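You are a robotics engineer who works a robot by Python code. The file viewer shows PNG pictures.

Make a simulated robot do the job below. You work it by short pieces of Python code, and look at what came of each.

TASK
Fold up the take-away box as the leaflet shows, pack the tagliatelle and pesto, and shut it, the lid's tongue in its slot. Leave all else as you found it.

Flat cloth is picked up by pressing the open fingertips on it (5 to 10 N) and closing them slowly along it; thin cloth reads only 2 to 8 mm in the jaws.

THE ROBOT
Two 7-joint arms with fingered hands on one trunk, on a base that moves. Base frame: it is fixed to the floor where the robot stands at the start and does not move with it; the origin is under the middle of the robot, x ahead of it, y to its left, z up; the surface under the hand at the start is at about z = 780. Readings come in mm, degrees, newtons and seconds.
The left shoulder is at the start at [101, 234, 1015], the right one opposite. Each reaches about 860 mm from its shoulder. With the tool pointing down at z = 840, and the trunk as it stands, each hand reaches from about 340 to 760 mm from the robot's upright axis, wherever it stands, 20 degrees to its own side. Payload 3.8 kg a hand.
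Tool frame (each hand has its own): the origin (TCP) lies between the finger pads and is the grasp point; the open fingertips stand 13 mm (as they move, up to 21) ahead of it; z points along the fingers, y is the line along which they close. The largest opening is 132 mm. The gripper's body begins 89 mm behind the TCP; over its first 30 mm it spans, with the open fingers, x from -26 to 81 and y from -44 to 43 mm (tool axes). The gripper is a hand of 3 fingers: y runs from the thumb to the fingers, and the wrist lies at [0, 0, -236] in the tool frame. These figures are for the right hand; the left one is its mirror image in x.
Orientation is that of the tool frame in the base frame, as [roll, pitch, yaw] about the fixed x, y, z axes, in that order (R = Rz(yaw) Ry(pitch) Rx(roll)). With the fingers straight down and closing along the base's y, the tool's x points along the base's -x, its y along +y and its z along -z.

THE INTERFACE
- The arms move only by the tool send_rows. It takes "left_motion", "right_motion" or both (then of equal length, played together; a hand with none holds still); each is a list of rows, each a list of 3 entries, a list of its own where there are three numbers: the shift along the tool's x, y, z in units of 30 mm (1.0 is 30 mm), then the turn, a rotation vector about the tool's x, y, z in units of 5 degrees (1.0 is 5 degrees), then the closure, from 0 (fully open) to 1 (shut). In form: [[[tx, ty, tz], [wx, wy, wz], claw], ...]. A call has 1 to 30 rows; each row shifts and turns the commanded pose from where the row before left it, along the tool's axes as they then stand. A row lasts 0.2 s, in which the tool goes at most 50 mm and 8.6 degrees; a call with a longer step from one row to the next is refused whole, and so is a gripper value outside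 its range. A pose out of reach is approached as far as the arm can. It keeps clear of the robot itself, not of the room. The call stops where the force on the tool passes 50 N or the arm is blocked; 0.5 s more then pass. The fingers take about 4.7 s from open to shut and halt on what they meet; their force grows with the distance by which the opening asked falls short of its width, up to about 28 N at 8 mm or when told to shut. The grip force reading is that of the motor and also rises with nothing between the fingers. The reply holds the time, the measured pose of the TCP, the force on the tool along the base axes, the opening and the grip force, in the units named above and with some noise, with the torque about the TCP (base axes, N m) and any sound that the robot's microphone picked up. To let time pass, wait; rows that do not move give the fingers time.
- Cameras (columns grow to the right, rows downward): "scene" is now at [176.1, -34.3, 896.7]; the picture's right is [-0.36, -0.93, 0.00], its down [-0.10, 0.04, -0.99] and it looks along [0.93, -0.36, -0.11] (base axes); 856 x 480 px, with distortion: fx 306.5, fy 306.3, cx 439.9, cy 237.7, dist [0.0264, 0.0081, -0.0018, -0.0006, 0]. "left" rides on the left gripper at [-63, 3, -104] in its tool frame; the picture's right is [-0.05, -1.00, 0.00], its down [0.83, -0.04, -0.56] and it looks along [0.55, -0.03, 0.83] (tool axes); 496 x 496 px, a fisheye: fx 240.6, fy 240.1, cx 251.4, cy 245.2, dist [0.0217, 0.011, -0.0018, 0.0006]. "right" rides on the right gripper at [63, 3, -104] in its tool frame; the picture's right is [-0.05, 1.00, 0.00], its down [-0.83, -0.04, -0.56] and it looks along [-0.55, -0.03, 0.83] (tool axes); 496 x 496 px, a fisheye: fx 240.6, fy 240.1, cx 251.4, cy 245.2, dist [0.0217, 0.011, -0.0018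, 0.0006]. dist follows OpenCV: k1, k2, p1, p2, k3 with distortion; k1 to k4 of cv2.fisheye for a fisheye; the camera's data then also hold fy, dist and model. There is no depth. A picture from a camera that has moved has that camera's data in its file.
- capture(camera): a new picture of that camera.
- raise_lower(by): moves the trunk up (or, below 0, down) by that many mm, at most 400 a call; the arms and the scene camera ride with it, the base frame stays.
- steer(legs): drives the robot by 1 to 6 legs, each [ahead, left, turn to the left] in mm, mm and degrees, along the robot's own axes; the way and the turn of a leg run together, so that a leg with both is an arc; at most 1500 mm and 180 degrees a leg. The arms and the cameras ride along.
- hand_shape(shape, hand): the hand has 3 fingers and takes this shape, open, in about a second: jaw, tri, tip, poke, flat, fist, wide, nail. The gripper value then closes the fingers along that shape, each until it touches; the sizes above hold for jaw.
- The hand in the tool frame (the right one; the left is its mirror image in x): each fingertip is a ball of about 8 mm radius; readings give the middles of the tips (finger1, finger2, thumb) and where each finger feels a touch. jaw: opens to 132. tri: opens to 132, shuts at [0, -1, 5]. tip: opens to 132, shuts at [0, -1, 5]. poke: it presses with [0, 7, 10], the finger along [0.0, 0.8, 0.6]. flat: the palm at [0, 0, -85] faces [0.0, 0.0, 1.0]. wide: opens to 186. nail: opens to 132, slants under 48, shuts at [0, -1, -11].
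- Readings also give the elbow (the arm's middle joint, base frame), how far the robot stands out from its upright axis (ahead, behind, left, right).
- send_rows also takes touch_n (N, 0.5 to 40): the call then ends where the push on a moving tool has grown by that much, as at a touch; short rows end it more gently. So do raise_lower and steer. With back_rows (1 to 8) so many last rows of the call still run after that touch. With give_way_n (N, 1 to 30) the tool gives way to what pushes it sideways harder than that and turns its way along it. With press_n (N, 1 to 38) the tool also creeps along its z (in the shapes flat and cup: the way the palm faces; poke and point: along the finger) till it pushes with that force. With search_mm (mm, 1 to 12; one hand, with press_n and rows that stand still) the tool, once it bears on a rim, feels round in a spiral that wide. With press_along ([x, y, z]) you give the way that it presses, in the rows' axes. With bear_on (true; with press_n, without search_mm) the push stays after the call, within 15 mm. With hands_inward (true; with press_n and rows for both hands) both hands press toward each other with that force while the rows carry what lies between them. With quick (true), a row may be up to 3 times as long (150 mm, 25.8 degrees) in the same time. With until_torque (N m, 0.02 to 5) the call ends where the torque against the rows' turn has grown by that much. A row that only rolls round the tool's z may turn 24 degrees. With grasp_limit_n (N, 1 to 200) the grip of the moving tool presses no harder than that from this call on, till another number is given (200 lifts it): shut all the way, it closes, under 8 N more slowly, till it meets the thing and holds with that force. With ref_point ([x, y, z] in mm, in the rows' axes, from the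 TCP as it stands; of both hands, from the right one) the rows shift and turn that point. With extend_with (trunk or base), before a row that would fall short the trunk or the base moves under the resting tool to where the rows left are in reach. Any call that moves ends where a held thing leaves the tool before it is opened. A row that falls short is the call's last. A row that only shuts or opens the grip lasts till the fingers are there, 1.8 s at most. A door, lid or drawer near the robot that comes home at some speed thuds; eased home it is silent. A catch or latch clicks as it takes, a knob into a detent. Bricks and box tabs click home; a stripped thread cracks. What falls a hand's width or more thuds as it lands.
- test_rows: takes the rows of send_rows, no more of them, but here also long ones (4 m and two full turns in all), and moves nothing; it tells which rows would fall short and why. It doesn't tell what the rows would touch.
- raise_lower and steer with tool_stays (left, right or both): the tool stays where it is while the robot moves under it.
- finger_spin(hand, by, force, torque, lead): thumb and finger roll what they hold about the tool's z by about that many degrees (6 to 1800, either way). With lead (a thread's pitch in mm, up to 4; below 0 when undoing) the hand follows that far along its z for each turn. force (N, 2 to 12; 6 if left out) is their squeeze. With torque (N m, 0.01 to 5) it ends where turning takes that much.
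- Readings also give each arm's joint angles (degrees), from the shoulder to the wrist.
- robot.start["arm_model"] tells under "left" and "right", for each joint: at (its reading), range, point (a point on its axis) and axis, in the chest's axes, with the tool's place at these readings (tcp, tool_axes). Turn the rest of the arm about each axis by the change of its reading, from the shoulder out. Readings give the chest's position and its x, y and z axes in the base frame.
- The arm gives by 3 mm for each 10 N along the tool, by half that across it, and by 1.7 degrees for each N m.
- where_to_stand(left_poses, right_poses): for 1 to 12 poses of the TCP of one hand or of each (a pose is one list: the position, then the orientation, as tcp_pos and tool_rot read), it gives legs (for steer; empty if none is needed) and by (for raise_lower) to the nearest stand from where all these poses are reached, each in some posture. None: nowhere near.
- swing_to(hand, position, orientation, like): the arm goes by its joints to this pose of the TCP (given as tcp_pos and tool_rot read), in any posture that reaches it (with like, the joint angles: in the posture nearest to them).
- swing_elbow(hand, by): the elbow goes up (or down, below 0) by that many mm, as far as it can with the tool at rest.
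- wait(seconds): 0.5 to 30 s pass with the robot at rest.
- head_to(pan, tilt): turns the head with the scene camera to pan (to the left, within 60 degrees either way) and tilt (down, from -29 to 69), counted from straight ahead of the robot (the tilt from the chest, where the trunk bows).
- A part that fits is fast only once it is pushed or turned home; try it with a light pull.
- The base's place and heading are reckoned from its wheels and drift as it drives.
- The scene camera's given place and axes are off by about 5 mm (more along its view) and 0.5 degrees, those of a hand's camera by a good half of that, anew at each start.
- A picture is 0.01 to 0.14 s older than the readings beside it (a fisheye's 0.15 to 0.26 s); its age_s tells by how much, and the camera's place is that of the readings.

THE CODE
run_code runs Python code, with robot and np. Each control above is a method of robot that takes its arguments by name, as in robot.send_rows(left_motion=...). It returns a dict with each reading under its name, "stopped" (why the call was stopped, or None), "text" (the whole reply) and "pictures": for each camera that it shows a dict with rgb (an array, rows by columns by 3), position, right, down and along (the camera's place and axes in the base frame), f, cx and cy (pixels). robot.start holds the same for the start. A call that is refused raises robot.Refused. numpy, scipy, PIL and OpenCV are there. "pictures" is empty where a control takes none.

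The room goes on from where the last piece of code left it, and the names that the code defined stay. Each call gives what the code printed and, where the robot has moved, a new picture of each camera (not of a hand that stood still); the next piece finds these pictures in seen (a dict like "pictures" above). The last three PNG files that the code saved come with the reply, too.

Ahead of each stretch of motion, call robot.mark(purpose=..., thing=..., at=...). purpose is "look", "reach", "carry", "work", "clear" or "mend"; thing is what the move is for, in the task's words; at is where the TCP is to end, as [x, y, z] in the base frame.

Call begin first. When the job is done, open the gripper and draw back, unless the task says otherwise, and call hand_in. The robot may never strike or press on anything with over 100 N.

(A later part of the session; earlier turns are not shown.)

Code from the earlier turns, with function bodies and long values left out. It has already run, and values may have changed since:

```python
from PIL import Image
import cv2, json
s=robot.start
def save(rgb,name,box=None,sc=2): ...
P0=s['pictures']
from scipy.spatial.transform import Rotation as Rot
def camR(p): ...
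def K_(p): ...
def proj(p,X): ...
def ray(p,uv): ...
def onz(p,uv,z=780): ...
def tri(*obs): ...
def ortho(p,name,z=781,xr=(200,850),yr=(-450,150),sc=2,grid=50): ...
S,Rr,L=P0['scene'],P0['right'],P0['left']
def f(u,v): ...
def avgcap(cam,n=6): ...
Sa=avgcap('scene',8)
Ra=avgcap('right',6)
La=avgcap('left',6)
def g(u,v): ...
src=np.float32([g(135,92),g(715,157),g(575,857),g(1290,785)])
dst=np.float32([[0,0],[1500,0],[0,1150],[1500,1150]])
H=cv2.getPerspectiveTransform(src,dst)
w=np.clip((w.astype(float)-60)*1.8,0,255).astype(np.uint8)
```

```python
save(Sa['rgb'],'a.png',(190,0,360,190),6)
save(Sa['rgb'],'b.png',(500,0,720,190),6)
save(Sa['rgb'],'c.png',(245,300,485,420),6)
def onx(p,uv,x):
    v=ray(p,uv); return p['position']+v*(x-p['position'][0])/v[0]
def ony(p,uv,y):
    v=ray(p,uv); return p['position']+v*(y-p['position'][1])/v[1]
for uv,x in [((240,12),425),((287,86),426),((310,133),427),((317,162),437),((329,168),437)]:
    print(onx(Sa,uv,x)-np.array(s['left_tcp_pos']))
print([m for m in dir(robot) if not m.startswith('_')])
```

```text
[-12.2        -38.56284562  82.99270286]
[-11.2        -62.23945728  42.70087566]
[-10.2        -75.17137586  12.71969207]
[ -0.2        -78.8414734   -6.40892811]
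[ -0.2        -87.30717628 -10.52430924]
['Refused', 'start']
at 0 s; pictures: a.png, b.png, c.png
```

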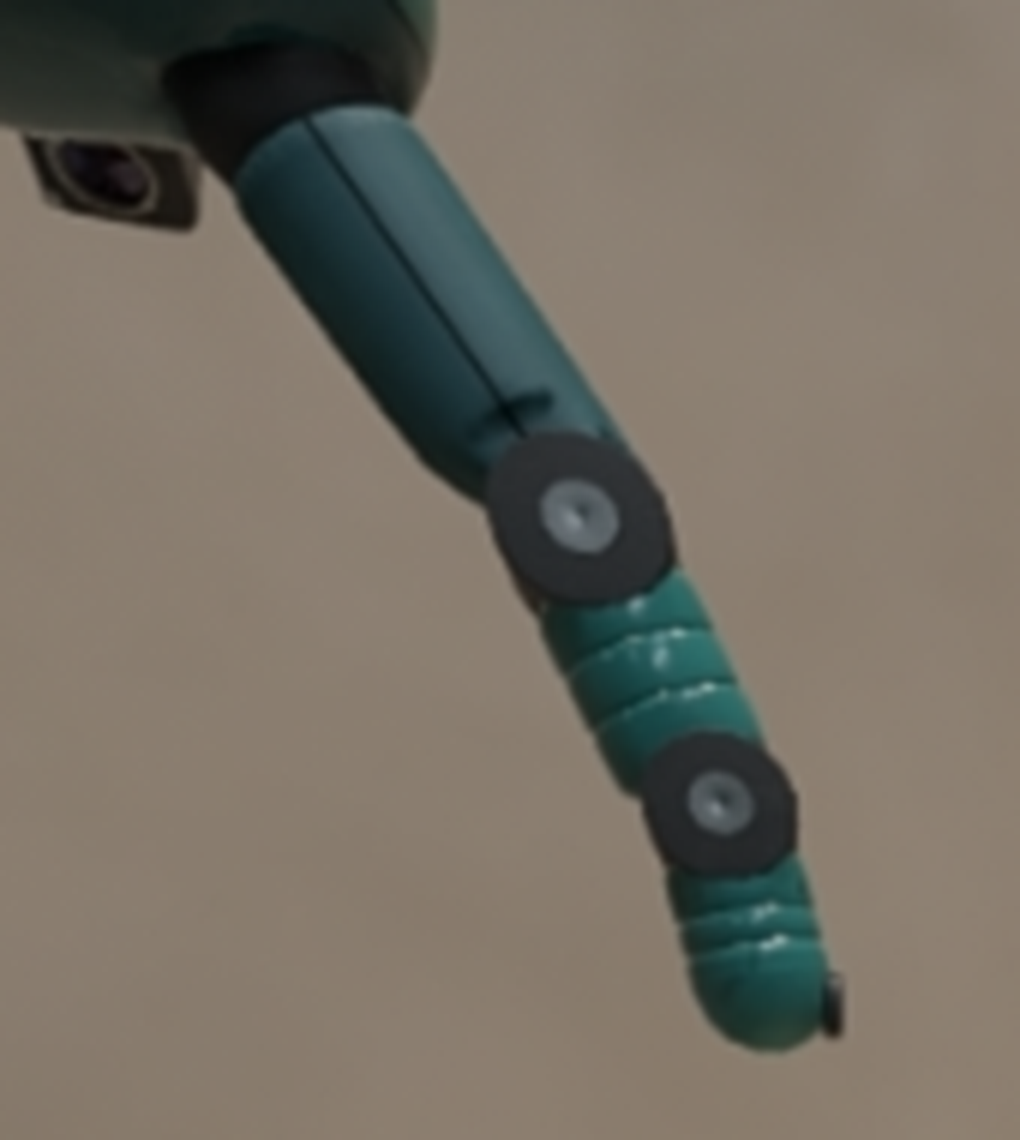

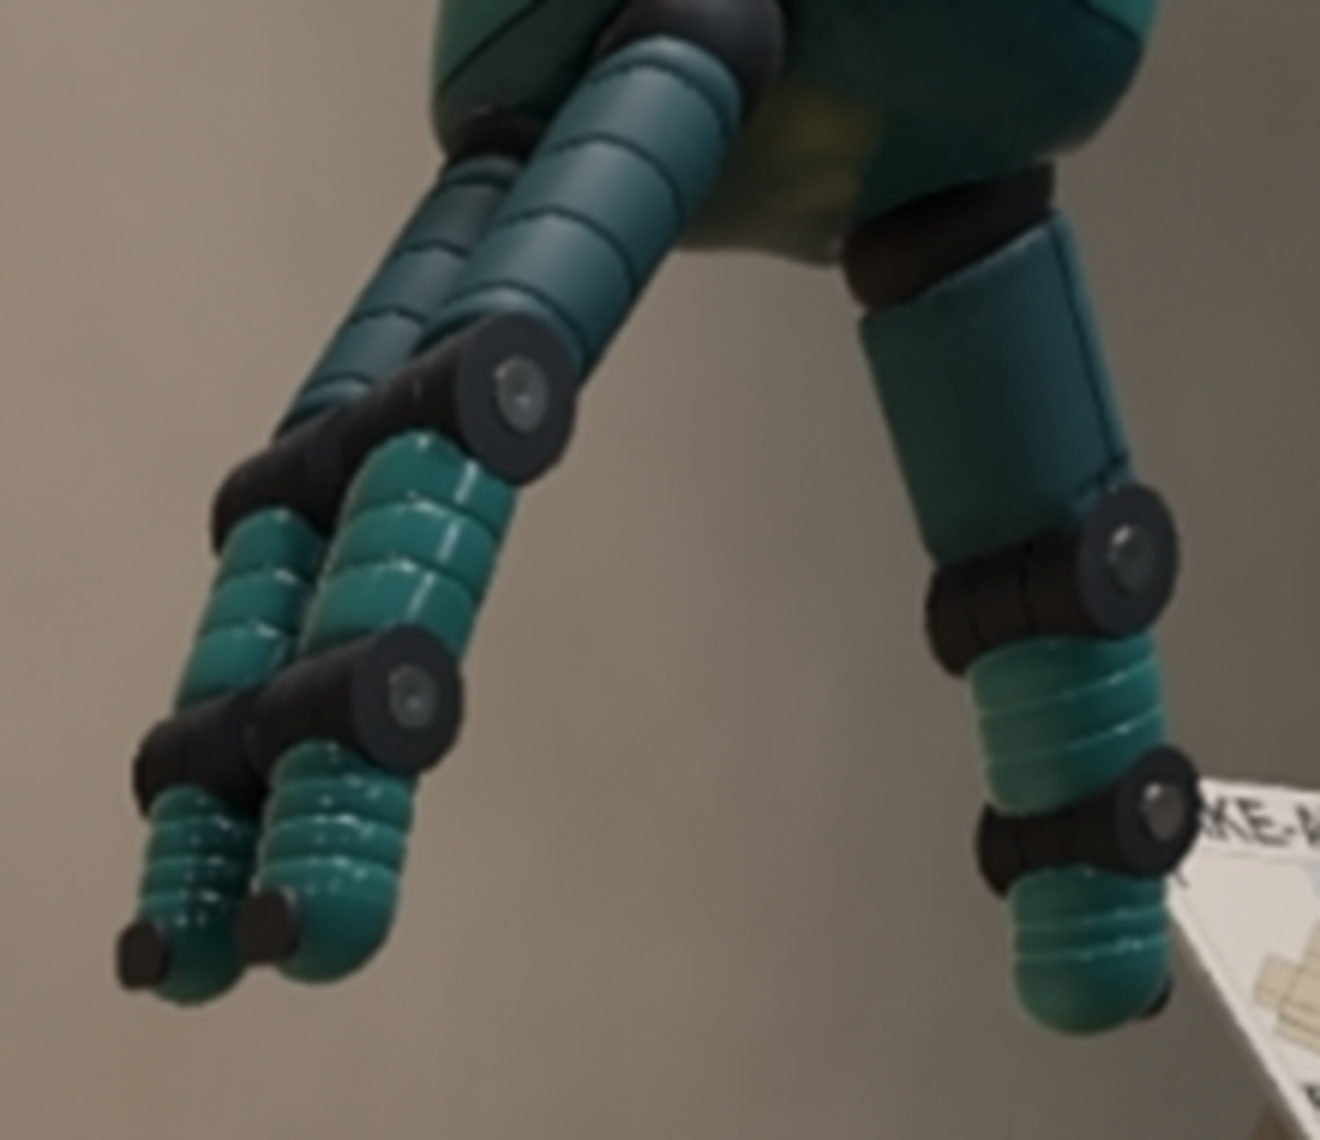

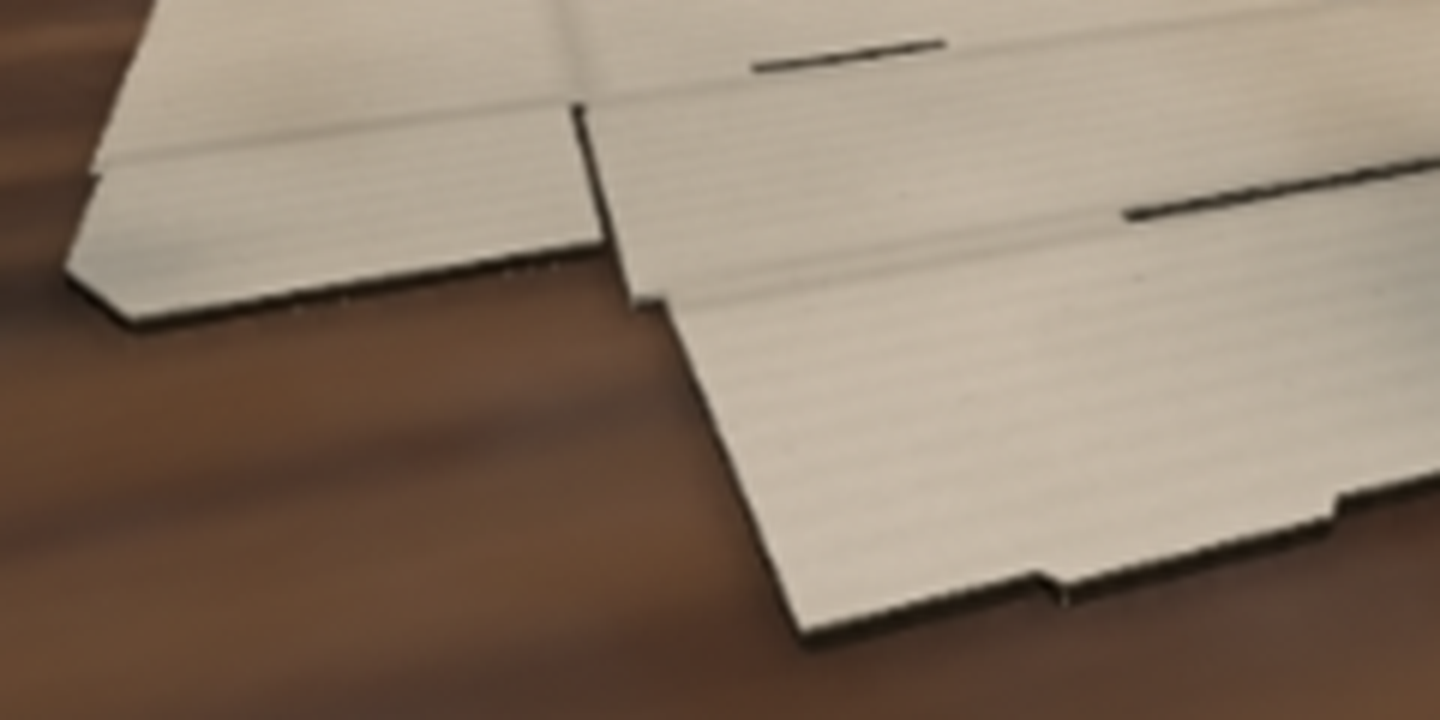

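```python
from scipy.optimize import least_squares
from scipy.ndimage import map_coordinates
def adj(p,d):
    q=dict(p); R=camR(p); U,_,Vt=np.linalg.svd(R); R=U@Vt
    q['position']=p['position']+R@d[:3]; R2=R@Rot.from_rotvec(np.radians(d[3:6])).as_matrix()
    q['right'],q['down'],q['along']=R2.T; return q
names=dict(x0=502,y0=-151.5,th=1.9,z=781.5,wo=181,ub=164,we=179.5,ue=-58,wf=107.5,wi0=103.5,wi1=101,ui=-156,ut=-159,wl=107.5,ul=410,utg=445,
           s0=3,s1=7,t0=-82,t1=-78,ts=36,sa=40,sb=76)
keys=list(names); 
def segs(d):
    o=[]
    for sg in (1,-1):
        o+=[((5,sg*d['wo']),(158,sg*d['wo']),(0,sg)),((d['ub'],sg*115),(d['ub'],sg*175),(1,0)),((-33,sg*d['we']),(-4,sg*d['we']),(0,sg)),
            ((d['ue'],sg*114),(d['ue'],sg*164),(-1,0)),((-73,sg*d['wf']),(-64,sg*d['wf']),(0,sg)),((-88,sg*d['wi0']),(-152,sg*d['wi1']),(0,sg)),
            ((d['ui'],sg*80),(d['ui'],sg*96),(-1,0)),((d['ui'],sg*2),(d['ui'],sg*36),(-1,0)),((d['ut'],sg*46),(d['ut'],sg*70),(-1,0)),
            ((180,sg*d['wl']),(395,sg*d['wl']),(0,sg)),((d['ul'],sg*45),(d['ul'],sg*100),(1,0)),((d['utg'],sg*1),(d['utg'],sg*18),(1,0))]
    return o
def b2w(d,uv,z=None):
    uv=np.atleast_2d(uv);c,s_=np.cos(np.radians(d['th'])),np.sin(np.radians(d['th']))
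    return np.c_[d['x0']+c*uv[:,0]-s_*uv[:,1],d['y0']+s_*uv[:,0]+c*uv[:,1],np.full(len(uv),d['z'] if z is None else z)]
def measure(p,d,rng):
    g_=p['rgb'].astype(float); gr=g_.mean(2); out=[]
    for k,(a,b,n) in enumerate(segs(d)):
        a,b,n=map(np.array,(a,b,n)); N=max(3,int(np.linalg.norm(b-a)/8))
        for t in np.linspace(0,1,N):
            q=a+(b-a)*t; c=proj(p,b2w(d,q))[0]; tg=proj(p,b2w(d,q+(b-a)*.01))[0]-c; tg/=np.linalg.norm(tg)
            nn=np.array([-tg[1],tg[0]]); 
            if nn@(proj(p,b2w(d,q+n))[0]-c)<0: nn=-nn
            if not(8<c[0]<gr.shape[1]-8 and 8<c[1]<gr.shape[0]-8): continue
            ss=np.arange(-rng-1,rng+1.01,.1); pts=c+ss[:,None]*nn
            v=map_coordinates(gr,[pts[:,1],pts[:,0]],order=1); dv=v[:-16]-v[16:]; i=np.argmax(dv); 
            w_=np.clip(dv-0.6*dv[i],0,None)*(abs(np.arange(len(dv))-i)<15)
            if dv[i]<25: continue
            e=c+nn*(w_@ss[8:-8])/w_.sum()
            oo=(e+nn*5).round().astype(int); ii=(e-nn*2).round().astype(int)
            try: co=g_[oo[1],oo[0]]; ci=g_[ii[1],ii[0]]
            except: continue
            if co[0]>co[1]+8 and ci.mean()>120: out.append((k,t,e,nn))
    return out
cams=[Sa,Ra,La]; x=np.r_[[names[k] for k in keys],np.zeros(18)]; x00=x.copy(); nk=len(keys)
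sig=np.r_[[0.7 if k=='z' else 20 for k in keys],[4,4,7,.4,.4,.4],[2,2,3,.25,.25,.25],[2,2,3,.25,.25,.25]]
for rng in (7,3,2):
    d=dict(zip(keys,x)); M=[measure(adj(c,x[nk+6*i:nk+6*i+6]),d,rng) for i,c in enumerate(cams)]
    def res(x):
        d=dict(zip(keys,x)); sg=segs(d); r=[]
        for i,c in enumerate(cams):
            q=np.array([np.array(sg[k][0])*(1-t)+np.array(sg[k][1])*t for k,t,_,_ in M[i]])
            uv=proj(adj(c,x[nk+6*i:nk+6*i+6]),b2w(d,q))
            r.append(((uv-np.array([m[2] for m in M[i]]))*np.array([m[3] for m in M[i]])).sum(1)/0.5)
        return np.r_[np.concatenate(r),(x-x00)/sig]
    o=least_squares(res,x,loss='soft_l1'); x=o.x
    print([len(m) for m in M],np.std(o.fun))
D=dict(zip(keys,x)); print({k:round(v,1) for k,v in D.items()}); print(x[nk:].reshape(3,6).round(2))
CAL=dict(scene=x[nk:nk+6],right=x[nk+6:nk+12],left=x[nk+12:nk+18])
print(np.sqrt(np.diag(np.linalg.inv(o.jac.T@o.jac))).round(2))
```

```text
[175, 145, 60] 0.40502009944340334
[178, 143, 61] 0.5481746014714235
[180, 144, 59] 0.3271543797040631
{'x0': np.float64(496.6), 'y0': np.float64(-155.3), 'th': np.float64(1.9), 'z': np.float64(781.4), 'wo': np.float64(180.5), 'ub': np.float64(161.9), 'we': np.float64(178.6), 'ue': np.float64(-53.9), 'wf': np.float64(107.6), 'wi0': np.float64(103.0), 'wi1': np.float64(100.4), 'ui': np.float64(-151.3), 'ut': np.float64(-154.2), 'wl': np.float64(106.4), 'ul': np.float64(402.2), 'utg': np.float64(434.1), 's0': np.float64(3.0), 's1': np.float64(7.0), 't0': np.float64(-82.0), 't1': np.float64(-78.0), 'ts': np.float64(36.0), 'sa': np.float64(40.0), 'sb': np.float64(76.0)}
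[[ 0.52 -2.73 -5.81 -0.31 -0.09 -0.36]
 [-0.01 -0.28  8.1   0.11 -0.17  0.02]
 [-0.09  0.75 -2.81 -0.06  0.37  0.13]]
[ 8.34  1.56  0.18  0.68  1.43  8.13  1.41  8.14  0.85  0.93  0.93  8.27
  8.27  0.87  8.67  8.85 20.   20.   20.   20.   20.   20.   20.    1.64
  0.96  2.77  0.04  0.19  0.05  1.78  1.6   2.55  0.11  0.15  0.16  1.81
  1.7   2.88  0.21  0.24  0.17]
at 0 s; pictures: none, as the robot has not moved
```

```python
def orthob(p,name,d,ur,vr,sc,z=None,grid=10,lo=None,hi=None):
    us=np.arange(ur[1],ur[0],-1/sc); vs=np.arange(vr[1],vr[0],-1/sc); U,V=np.meshgrid(us,vs,indexing='ij')
    uv=np.nan_to_num(proj(p,b2w(d,np.c_[U.ravel(),V.ravel()],z)).astype(np.float32),nan=-10)
    im=cv2.remap(p['rgb'],uv[:,0].reshape(U.shape),uv[:,1].reshape(U.shape),cv2.INTER_CUBIC); raw=im.copy()
    if lo is not None: im=np.clip((im.astype(float)-lo)*255/(hi-lo),0,255).astype(np.uint8)
    for u in range(int(np.ceil(ur[0]/grid))*grid,ur[1]+1,grid):
        r=int((ur[1]-u)*sc); cv2.line(im,(0,r),(12,r),(255,0,0),1); cv2.putText(im,str(u),(14,r+4),0,0.4,(255,0,0),1)
    for v in range(int(np.ceil(vr[0]/grid))*grid,vr[1]+1,grid):
        c=int((vr[1]-v)*sc); cv2.line(im,(c,0),(c,12),(255,0,0),1); cv2.putText(im,str(v),(c-10,24),0,0.35,(255,0,0),1)
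    if name: Image.fromarray(im).save(name)
    return raw,us,vs
from scipy.signal import find_peaks
from scipy.ndimage import gaussian_filter1d as gf
for nm,c in (('left',La),('right',Ra),('scene',Sa)):
    raw,us,vs=orthob(adj(c,CAL[nm]),None,D,(-170,450),(-190,190),4); gr=raw.mean(2)
    for lab,sel in (('v82..98',(vs>82)&(vs<98)),('v-98..-82',(vs<-82)&(vs>-98)),('slotL',(vs>48)&(vs<68)),('slotR',(vs<-48)&(vs>-68)),('mid',abs(vs)<25)):
        pr=gr[:,sel].mean(1); e=gf(pr,30)-gf(pr,3); pk,_=find_peaks(e,height=1.2,prominence=1); print(nm,lab,[(float(us[i]),round(float(e[i]),1)) for i in pk if -140<us[i]<420])
    pr=gr[(us>15)&(us<80)].mean(0); e=gf(pr,30)-gf(pr,3); pk,_=find_peaks(e,height=1.2,prominence=1); print(nm,'v',[(float(vs[i]),round(float(e[i]),1)) for i in pk])
orthob(adj(La,CAL['left']),'a.png',D,(-170,50),(-190,190),4,lo=120,hi=255);orthob(adj(Ra,CAL['right']),'b.png',D,(-170,180),(-190,190),4,lo=100,hi=220)
```

```text
left v82..98 [(144.25, 71.6), (112.5, 1.6), (105.0, 1.7), (97.25, 1.5), (89.5, 1.4), (82.75, 1.6), (75.0, 1.8), (67.0, 1.4), (51.75, 1.9), (44.25, 2.5), (36.75, 1.4), (29.0, 1.7), (21.25, 1.9), (2.0, 10.2), (-19.75, 1.6), (-27.0, 2.2), (-34.5, 1.6), (-42.5, 2.1), (-49.75, 2.6), (-72.0, 5.6), (-79.0, 9.4), (-102.0, 1.4), (-117.25, 1.7), (-125.0, 1.4)]
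left v-98..-82 [(101.5, 51.4), (67.25, 1.8), (51.75, 1.4), (36.75, 1.8), (29.0, 1.2), (2.25, 10.3), (-19.25, 1.4), (-71.75, 4.2), (-79.0, 7.8), (-109.75, 1.6), (-117.25, 2.8), (-124.5, 1.9), (-132.25, 1.5)]
left slotL [(151.25, 75.3), (127.75, 1.3), (120.5, 1.3), (112.5, 1.5), (105.25, 2.1), (97.25, 1.2), (89.5, 1.6), (82.0, 1.6), (74.5, 1.8), (67.0, 2.0), (59.5, 1.4), (51.75, 1.8), (44.0, 2.0), (36.75, 1.4), (9.0, 96.7), (-19.5, 1.6), (-27.0, 1.9), (-34.5, 2.0), (-42.0, 2.0), (-72.0, 7.3), (-79.0, 9.4), (-102.25, 1.4), (-109.75, 1.7), (-117.25, 1.8), (-124.75, 1.3)]
left slotR [(115.75, 54.0), (82.5, 1.4), (75.0, 1.6), (67.25, 1.3), (51.75, 1.2), (44.0, 1.3), (36.5, 1.3), (9.0, 94.0), (-26.75, 1.3), (-71.75, 6.4), (-79.0, 8.8), (-101.5, 1.8), (-109.25, 1.2), (-117.0, 2.3), (-124.75, 1.3), (-132.25, 1.4)]
left mid [(140.75, 36.2), (105.25, 1.3), (97.5, 1.3), (67.0, 1.2), (59.5, 1.4), (51.75, 1.5), (44.0, 1.5), (36.5, 1.8), (29.0, 1.5), (2.0, 9.8), (-19.0, 1.9), (-75.5, 74.2), (-102.25, 2.2), (-109.5, 2.0), (-133.25, 5.9)]
left v [(182.25, 46.6), (152.25, 1.3), (105.75, 9.7), (-106.25, 9.0), (-160.5, 17.8)]
right v82..98 [(410.0, 15.2), (241.0, 4.0), (163.75, 4.4), (33.25, 7.8), (8.25, 5.1), (-14.75, 8.9), (-53.5, 3.5), (-64.5, 7.0), (-82.25, 11.3), (-92.75, 24.2)]
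right v-98..-82 [(407.5, 13.9), (241.5, 3.9), (163.25, 4.6), (2.5, 7.8), (-49.5, 1.3), (-71.5, 3.5), (-79.25, 6.7), (-109.75, 1.5), (-117.0, 3.3), (-124.5, 1.6)]
right slotL [(409.25, 14.5), (241.5, 3.9), (163.5, 4.6), (9.0, 66.7), (-35.5, 14.4), (-79.0, 10.9), (-92.25, 10.1)]
right slotR [(410.75, 12.3), (241.0, 4.2), (164.0, 5.3), (9.0, 63.2), (-71.5, 4.7), (-79.25, 6.3), (-94.5, 1.4), (-117.0, 2.4), (-124.5, 1.3), (-132.25, 1.4)]
right mid [(399.25, 2.2), (241.25, 4.2), (163.75, 4.7), (2.0, 6.5), (-75.25, 64.5), (-102.0, 1.7), (-109.75, 1.5), (-124.75, 1.8), (-132.0, 1.5)]
right v [(138.0, 1.4), (102.5, 10.5), (84.75, 13.0), (-105.5, 7.1), (-183.5, 41.7)]
scene v82..98 [(410.25, 6.8), (239.0, 2.5), (164.0, 3.8), (2.25, 6.3), (-26.25, 1.3), (-49.0, 1.6), (-71.75, 5.1), (-79.0, 8.1), (-116.75, 1.6), (-124.5, 1.3)]
scene v-98..-82 [(243.0, 1.2), (164.0, 2.1), (3.0, 7.5), (-71.5, 3.8), (-79.0, 7.4), (-101.5, 1.3), (-109.25, 1.6), (-116.75, 2.9), (-124.5, 1.9), (-131.75, 1.2)]
scene slotL [(413.0, 6.1), (242.0, 3.1), (162.75, 3.2), (8.75, 62.9), (-72.0, 5.9), (-79.0, 8.6), (-102.0, 1.3), (-109.25, 1.8), (-116.75, 1.4), (-124.5, 1.4)]
scene slotR [(415.75, 8.2), (241.25, 2.1), (164.5, 3.6), (8.75, 53.4), (-71.5, 5.0), (-79.25, 7.1), (-101.25, 2.1), (-109.25, 1.6), (-116.5, 2.1), (-124.5, 1.3), (-132.0, 1.6)]
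scene mid [(394.75, 1.3), (240.0, 1.9), (163.5, 3.0), (2.5, 6.7), (-75.5, 72.6), (-101.75, 2.2), (-109.25, 2.1), (-116.75, 1.3), (-124.75, 2.1), (-131.75, 2.3)]
scene v [(182.5, 45.5), (153.0, 1.3), (106.0, 8.6), (-105.0, 7.3), (-186.0, 33.7)]
at 0 s; pictures: a.png, b.png
```

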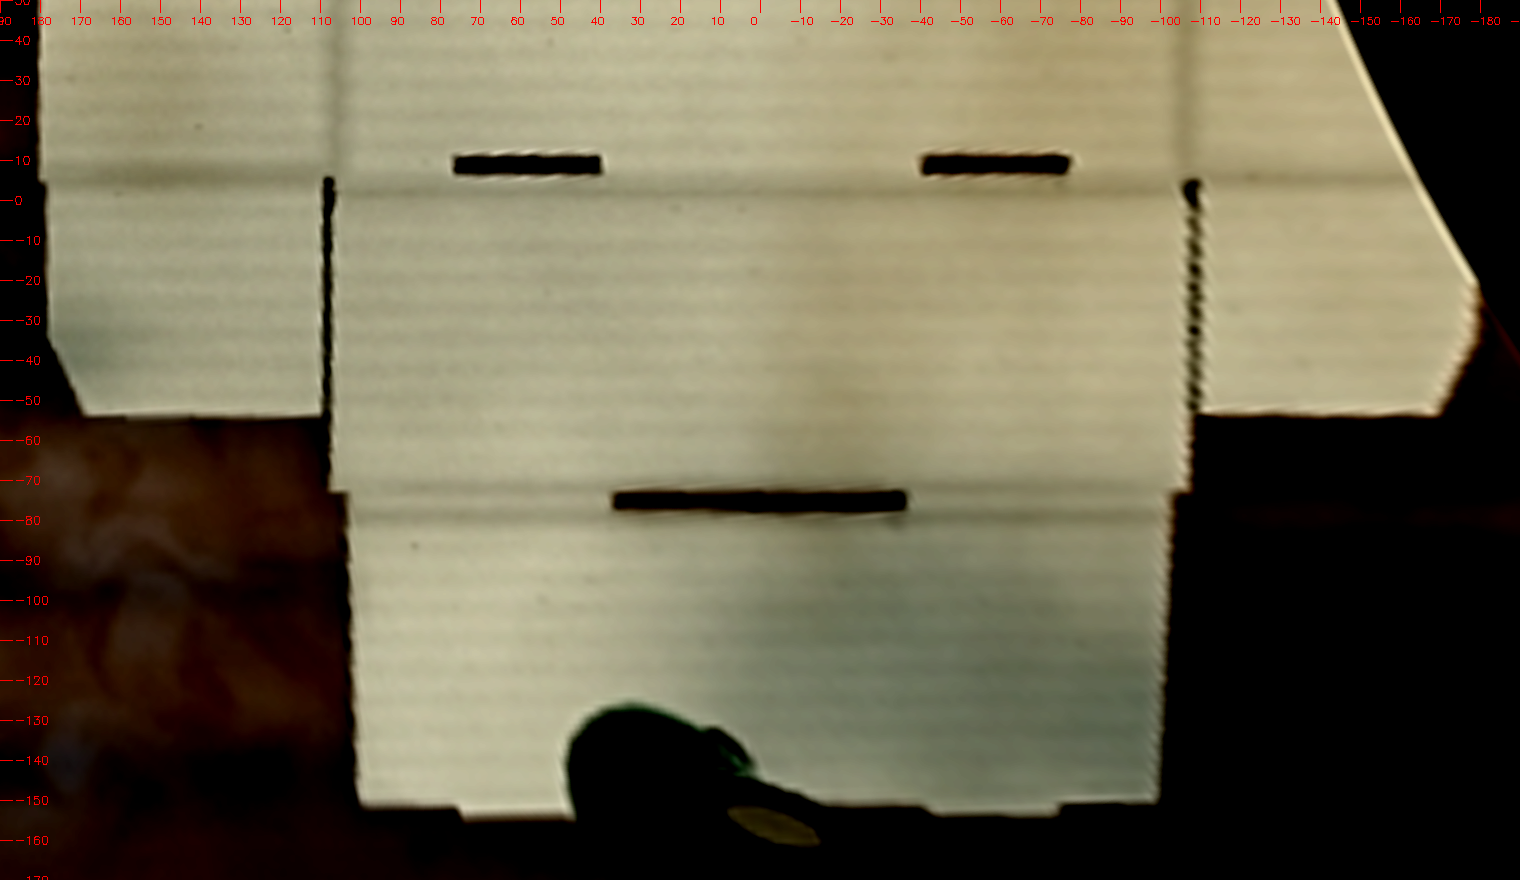

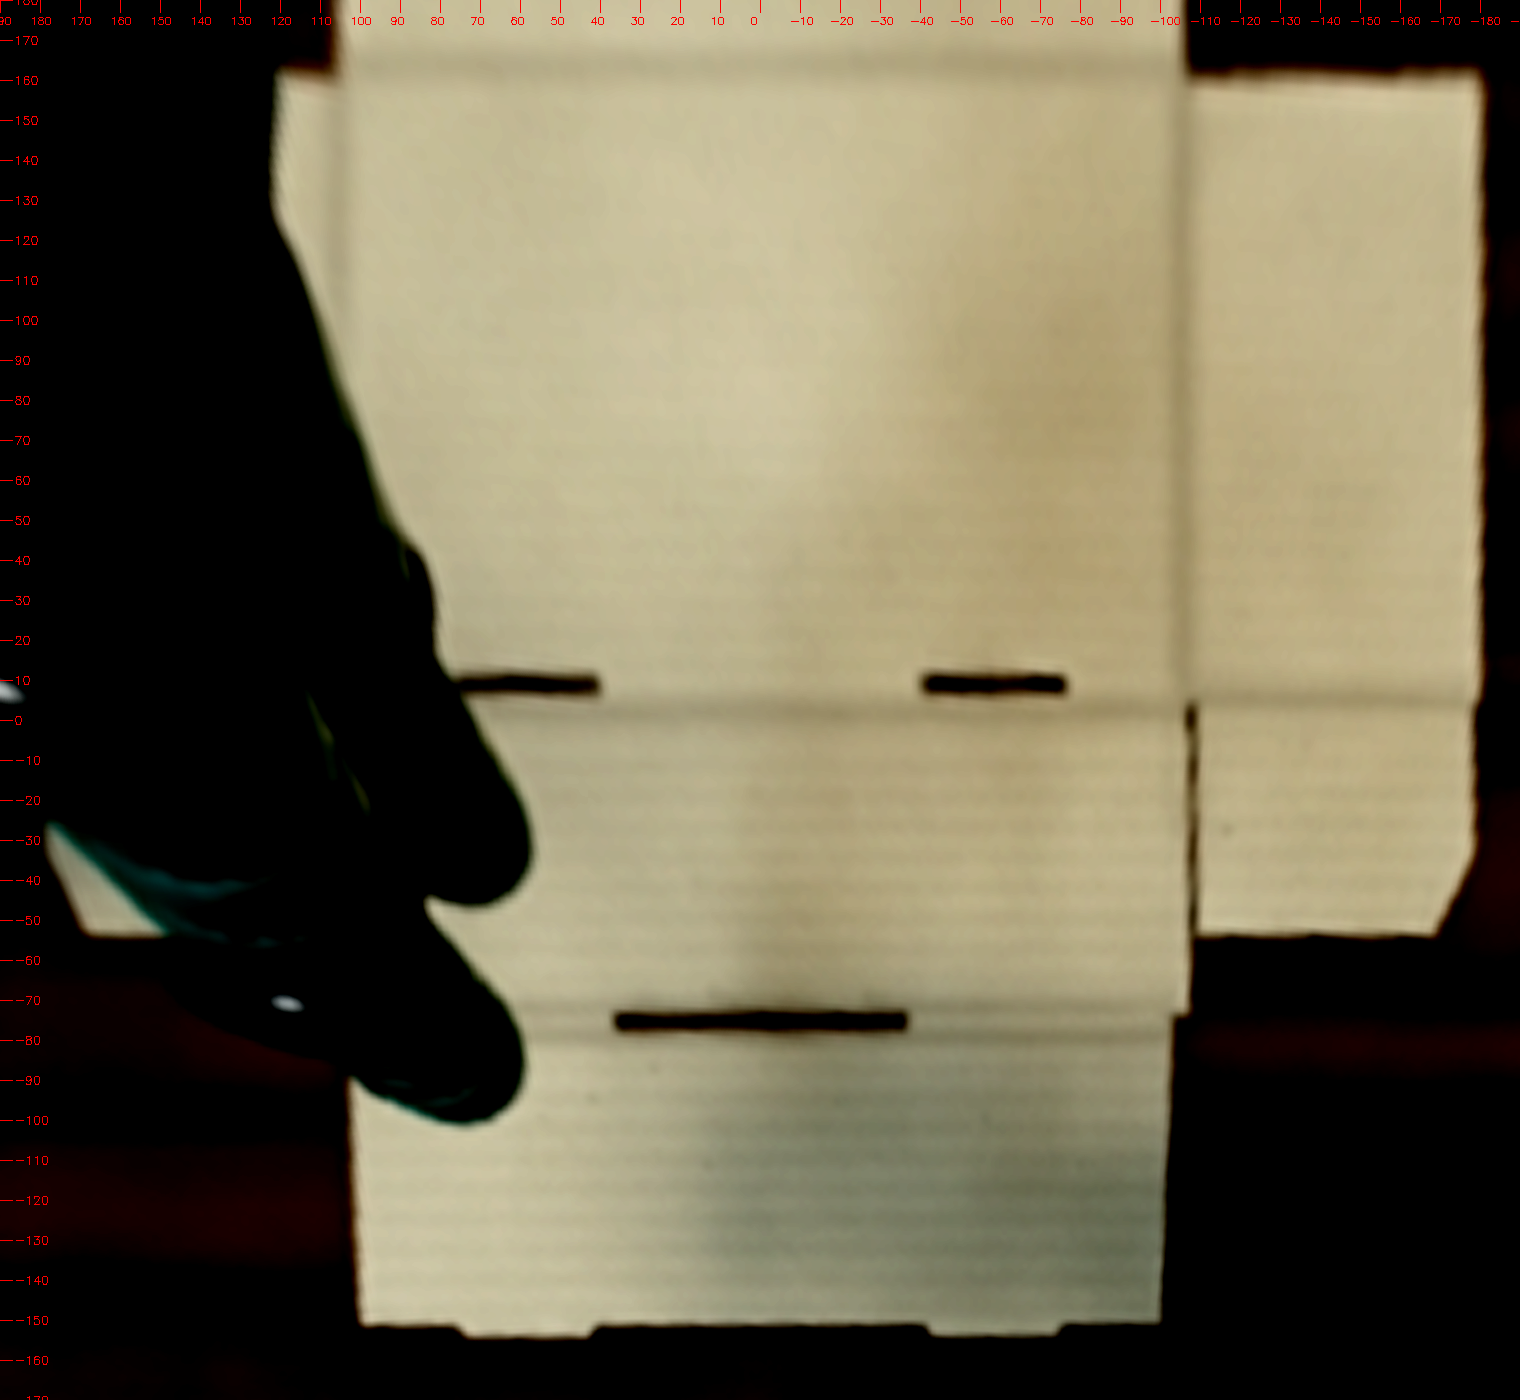

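```python
from scipy.spatial.transform import Slerp, RotationSpline
from scipy.interpolate import PchipInterpolator
np.set_printoptions(suppress=True,precision=2,linewidth=160)
BX=dict(x0=498.8,y0=-155.2,th=1.9,z=781.5); ZT=780.
def Rz(a): return Rot.from_euler('z',a,degrees=True).as_matrix()
def Ry(a): return Rot.from_euler('y',a,degrees=True).as_matrix()
def Rx(a): return Rot.from_euler('x',a,degrees=True).as_matrix()
R0=np.diag([-1.,1,-1])
def W(u,v,h): return np.array([BX['x0'],BX['y0'],ZT])+Rz(BX['th'])@np.array([u,v,h],float)
def Bf(X): return (np.asarray(X)-np.array([BX['x0'],BX['y0'],ZT]))@Rz(BX['th'])
def ori(left=0,back=0,yaw=0,turn=0): return Rz(BX['th']+turn)@Ry(-back)@Rx(-left)@Rz(yaw)@R0
last=s
def meas(h,r=None):
    r=r or last; return np.array(r[h+'_tcp_pos'],float),Rot.from_euler('xyz',r[h+'_tool_rot'],degrees=True).as_matrix()
CMD={h:meas(h) for h in('left','right')}; CL={'left':0.,'right':0.}
def tips(h,r=None):
    r=r or last; p,R=meas(h,r); return Bf(p+np.array(r[h+'_fingertips'])@R.T)
def at(X,R,off=(0,0,0)): return (np.asarray(X,float)-R@np.asarray(off,float),R)
def path(h,wps,n=None,v=30,w=6.5,ease=True,off=(0,0,0),start=None):
    off=np.asarray(off,float); ps=[start or CMD[h]]+list(wps)
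    Q=np.array([p+R@off for p,R in ps]); Rs=Rot.from_matrix([R for _,R in ps])
    dt=[max(np.linalg.norm(ps[i+1][0]-ps[i][0])/v,np.linalg.norm(Q[i+1]-Q[i])/v,np.degrees((Rs[i].inv()*Rs[i+1]).magnitude())/w,1e-3) for i in range(len(ps)-1)]
    T=np.r_[0,np.cumsum(dt)]
    if n is None: n=max(1,int(np.ceil(T[-1]+(1.2 if ease else 0))))
    sp=np.ones(n)
    if ease and n>2: sp[0]=sp[-1]=.45
    t=np.clip(np.cumsum(sp)/sp.sum()*T[-1],0,T[-1])
    q=PchipInterpolator(T,Q)(t); r=Slerp(T,Rs)(t).as_matrix()
    return [(q[i]-r[i]@off,r[i]) for i in range(n)]
def torows(h,poses,cl=None,start=None):
    p,R=start or CMD[h]; rows=[]; n=len(poses)
    cl=[CL[h]]*n if cl is None else ([cl]*n if np.isscalar(cl) else list(cl)+[cl[-1]]*(n-len(cl)))
    for (p2,R2),c in zip(poses,cl):
        rows.append([[float(a) for a in R.T@(p2-p)/30],[float(a) for a in np.degrees(Rot.from_matrix(R.T@R2).as_rotvec())/5],float(c)]); p,R=p2,R2
    return rows
SKIP=('trunk travel','robot x','stands out','chest','head pan','left_','right_','time')
def show(r,hs=('left','right')):
    print('t',r['time'],'stopped:',r['stopped'])
    known=('tcp_pos','tool_rot','force','moment','opening','gripper_force','shape','fingertips','joint angles','elbow')
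    for ln in r['text'].split('\n'):
        k=ln.split(':')[0]
        if not ln.startswith(SKIP) or (k.startswith(('left_','right_')) and k.split('_',1)[1] not in known): print('  >',ln)
    for h in hs:
        p,R=meas(h,r)
        print(' ',h,'tcp',Bf(p).round(1),'err',((p-CMD[h][0])@Rz(BX['th'])).round(1),np.degrees(Rot.from_matrix(R@CMD[h][1].T).as_rotvec()).round(1),'F',r[h+'_force'],'M',r[h+'_moment'],'open',r[h+'_opening'],'gf',r[h+'_gripper_force'])
        print('     tips',tips(h,r).round(1).tolist(),'q',r[h+'_joint angles'])
def prep(Lp,Rp,cl,cr):
    n=max(len(Lp or []),len(Rp or [])); kw={}; full={}
    for h,P,c in(('left',Lp,cl),('right',Rp,cr)):
        if P is None and c is None: continue
        P=list(P or [CMD[h]]); P+= [P[-1]]*(n-len(P)); full[h]=P; kw[h+'_motion']=torows(h,P,c)
    return kw,full
def go(Lp=None,Rp=None,cl=None,cr=None,quiet=False,**opt):
    global last
    kw,full=prep(Lp,Rp,cl,cr)
    r=robot.send_rows(**kw,**opt); last=r
    for h,P in full.items():
        CL[h]=kw[h+'_motion'][-1][2]
        CMD[h]=meas(h,r) if (r['stopped'] or 'press_n' in opt or 'give_way_n' in opt) else P[-1]
    if not quiet: show(r)
    return r
def test(Lp=None,Rp=None,cl=None,cr=None):
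    kw,_=prep(Lp,Rp,cl,cr); r=robot.test_rows(**kw); print(r['text']); return r
Lh=at(W(85,196,32),ori(left=12),(0,30,0)); Rh=at(W(85,-25,14),ori(left=-25,back=0),(0,0,5))
test(path('left',[Lh],n=10),path('right',[Rh],n=10),0.67,1.0);
```

```text
every row is in reach
left fingertips at the last pose, as now bent (base frame): [[588.0, 84.0, 799.0], [564.0, 84.0, 799.0], [581.0, -61.0, 831.0]]
right fingertips at the last pose, as now bent (base frame): [[570.0, -110.0, 825.0], [594.0, -109.0, 825.0], [587.0, -245.0, 763.0]]
at 0 s; pictures: scene
```

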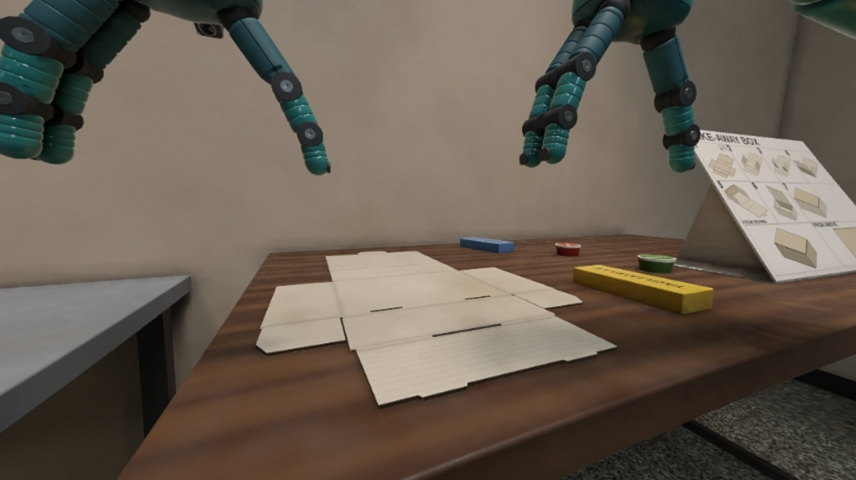

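```python
Lh=at(W(85,196,22),ori(left=8),(0,30,0)); Rh=at(W(85,-35,20),ori(),(0,0,5))
robot.mark(purpose='reach',thing='take-away box: left side wall and floor',at=Lh[0].tolist())
last=robot.hand_shape(shape='nail',hand='left'); show(last,('left',))
go(path('left',[Lh],n=16),path('right',[Rh],n=16),0.67,0.6);
print(last['left_fingertips'],last['right_fingertips'])
```

```text
t 0.9 stopped: None
  left tcp [-54.9 203.  155.7] err [0.  0.1 0. ] [0. 0. 0.] F [-0.7, -0.2, 0.6] M [-0.03, -0.01, 0.02] open 131.9 gf 0.0
     tips [[-40.1, 276.9, 150.3], [-64.1, 277.7, 151.1], [-57.3, 128.0, 152.0]] q [123.5, 48.6, -55.1, 107.0, -75.3, 108.9, -0.2]
t 4.6 stopped: None
  > left joints allow a turn about the tool's z of: [140.0, -190.0]
  > right joints allow a turn about the tool's z of: [210.0, -130.0]
  left tcp [ 85.1 164.6  27.6] err [ 0.1 -1.7  1.4] [-0.1  0.1 -0.1] F [0.1, 0.3, 0.1] M [0.01, -0.01, 0.01] open 41.3 gf 0.1
     tips [[96.9, 195.5, 34.6], [73.0, 196.5, 34.1], [85.4, 135.4, 43.9]] q [116.0, 41.9, -68.0, 79.8, -87.9, 88.5, -24.7]
  right tcp [ 86.3 -34.   23.6] err [ 1.3  1.  -1.4] [-0.3 -0.1  0.1] F [0.2, 0.0, 0.3] M [0.02, -0.03, 0.02] open 52.3 gf 0.0
     tips [[73.9, 0.2, 19.0], [97.9, -0.5, 18.7], [86.0, -70.0, 19.5]] q [105.5, 59.2, -58.7, 88.0, 86.5, -98.6, -40.1]
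[[-11.7, 29.7, -11.3], [12.2, 30.7, -10.9], [-0.3, -31.2, -12.0]] [[12.4, 34.2, 4.4], [-11.6, 33.5, 4.7], [0.4, -36.0, 4.3]]
at 5 s; pictures: scene, right, left
```

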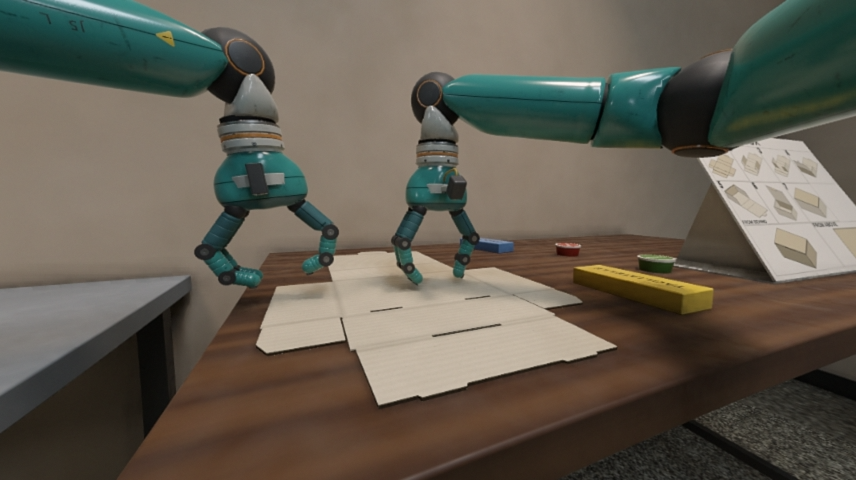

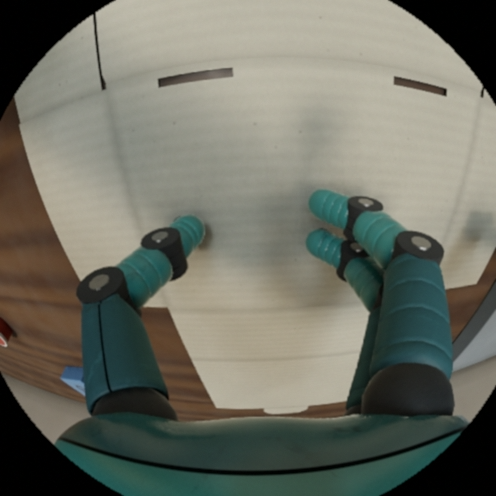

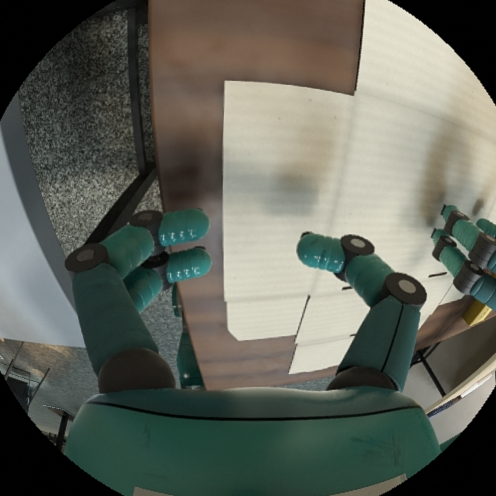

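```python
LOG=[]
def snap(cams=('scene','left','right'),n=3):
    global PIC
    raw={c:avgcap(c,n) for c in cams}; LOG.append((last,raw)); PIC={c:adj(p,CAL[c]) for c,p in raw.items()}; return PIC
def zoom(p,name,box,sc,pts=None,lines=None,gain=1):
    im=Image.fromarray(np.clip(p['rgb'].astype(float)*gain,0,255).astype(np.uint8)).crop(box); im=np.array(im.resize((int(im.width*sc),int(im.height*sc)),Image.LANCZOS))
    def q(X): 
        uv=np.nan_to_num(proj(p,X),nan=-1000); return ((uv+.5-np.array(box[:2]))*sc-.5).round().astype(int)
    if pts is not None:
        for u in q(pts): cv2.circle(im,tuple(map(int,u)),3,(255,0,0),-1)
    for a,b in (lines or []): cv2.polylines(im,[q(np.linspace(a,b,20)).astype(np.int32)],False,(255,0,0),1)
    for u in range((box[0]//10+1)*10,box[2],10):
        c=int((u+.5-box[0])*sc); cv2.line(im,(c,0),(c,8),(255,255,0),1)
        if u%20==0: cv2.putText(im,str(u),(c-12,20),0,.4,(255,255,0),1)
    for v in range((box[1]//10+1)*10,box[3],10):
        c=int((v+.5-box[1])*sc); cv2.line(im,(0,c),(8,c),(255,255,0),1)
        if v%20==0: cv2.putText(im,str(v),(10,c+4),0,.4,(255,255,0),1)
    Image.fromarray(im).save(name)
def tipsW(h): return np.array([W(*t) for t in tips(h)])
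snap()
T=np.r_[tipsW('left'),tipsW('right')]
zoom(PIC['scene'],'a.png',(185,195,355,305),8,T,gain=1.5)
zoom(PIC['left'],'b.png',(130,170,490,350),4,T,[(W(3,180.5,1.5),W(160,180.5,1.5)),(W(3,106,1.5),W(160,106,1.5))])
zoom(PIC['right'],'c.png',(80,50,490,290),3.5,T,[(W(6.8,40,1.5),W(6.8,77,1.5)),(W(6.8,-40,1.5),W(6.8,-77,1.5))])
```

```text
at 5 s; pictures: a.png, b.png, c.png
```

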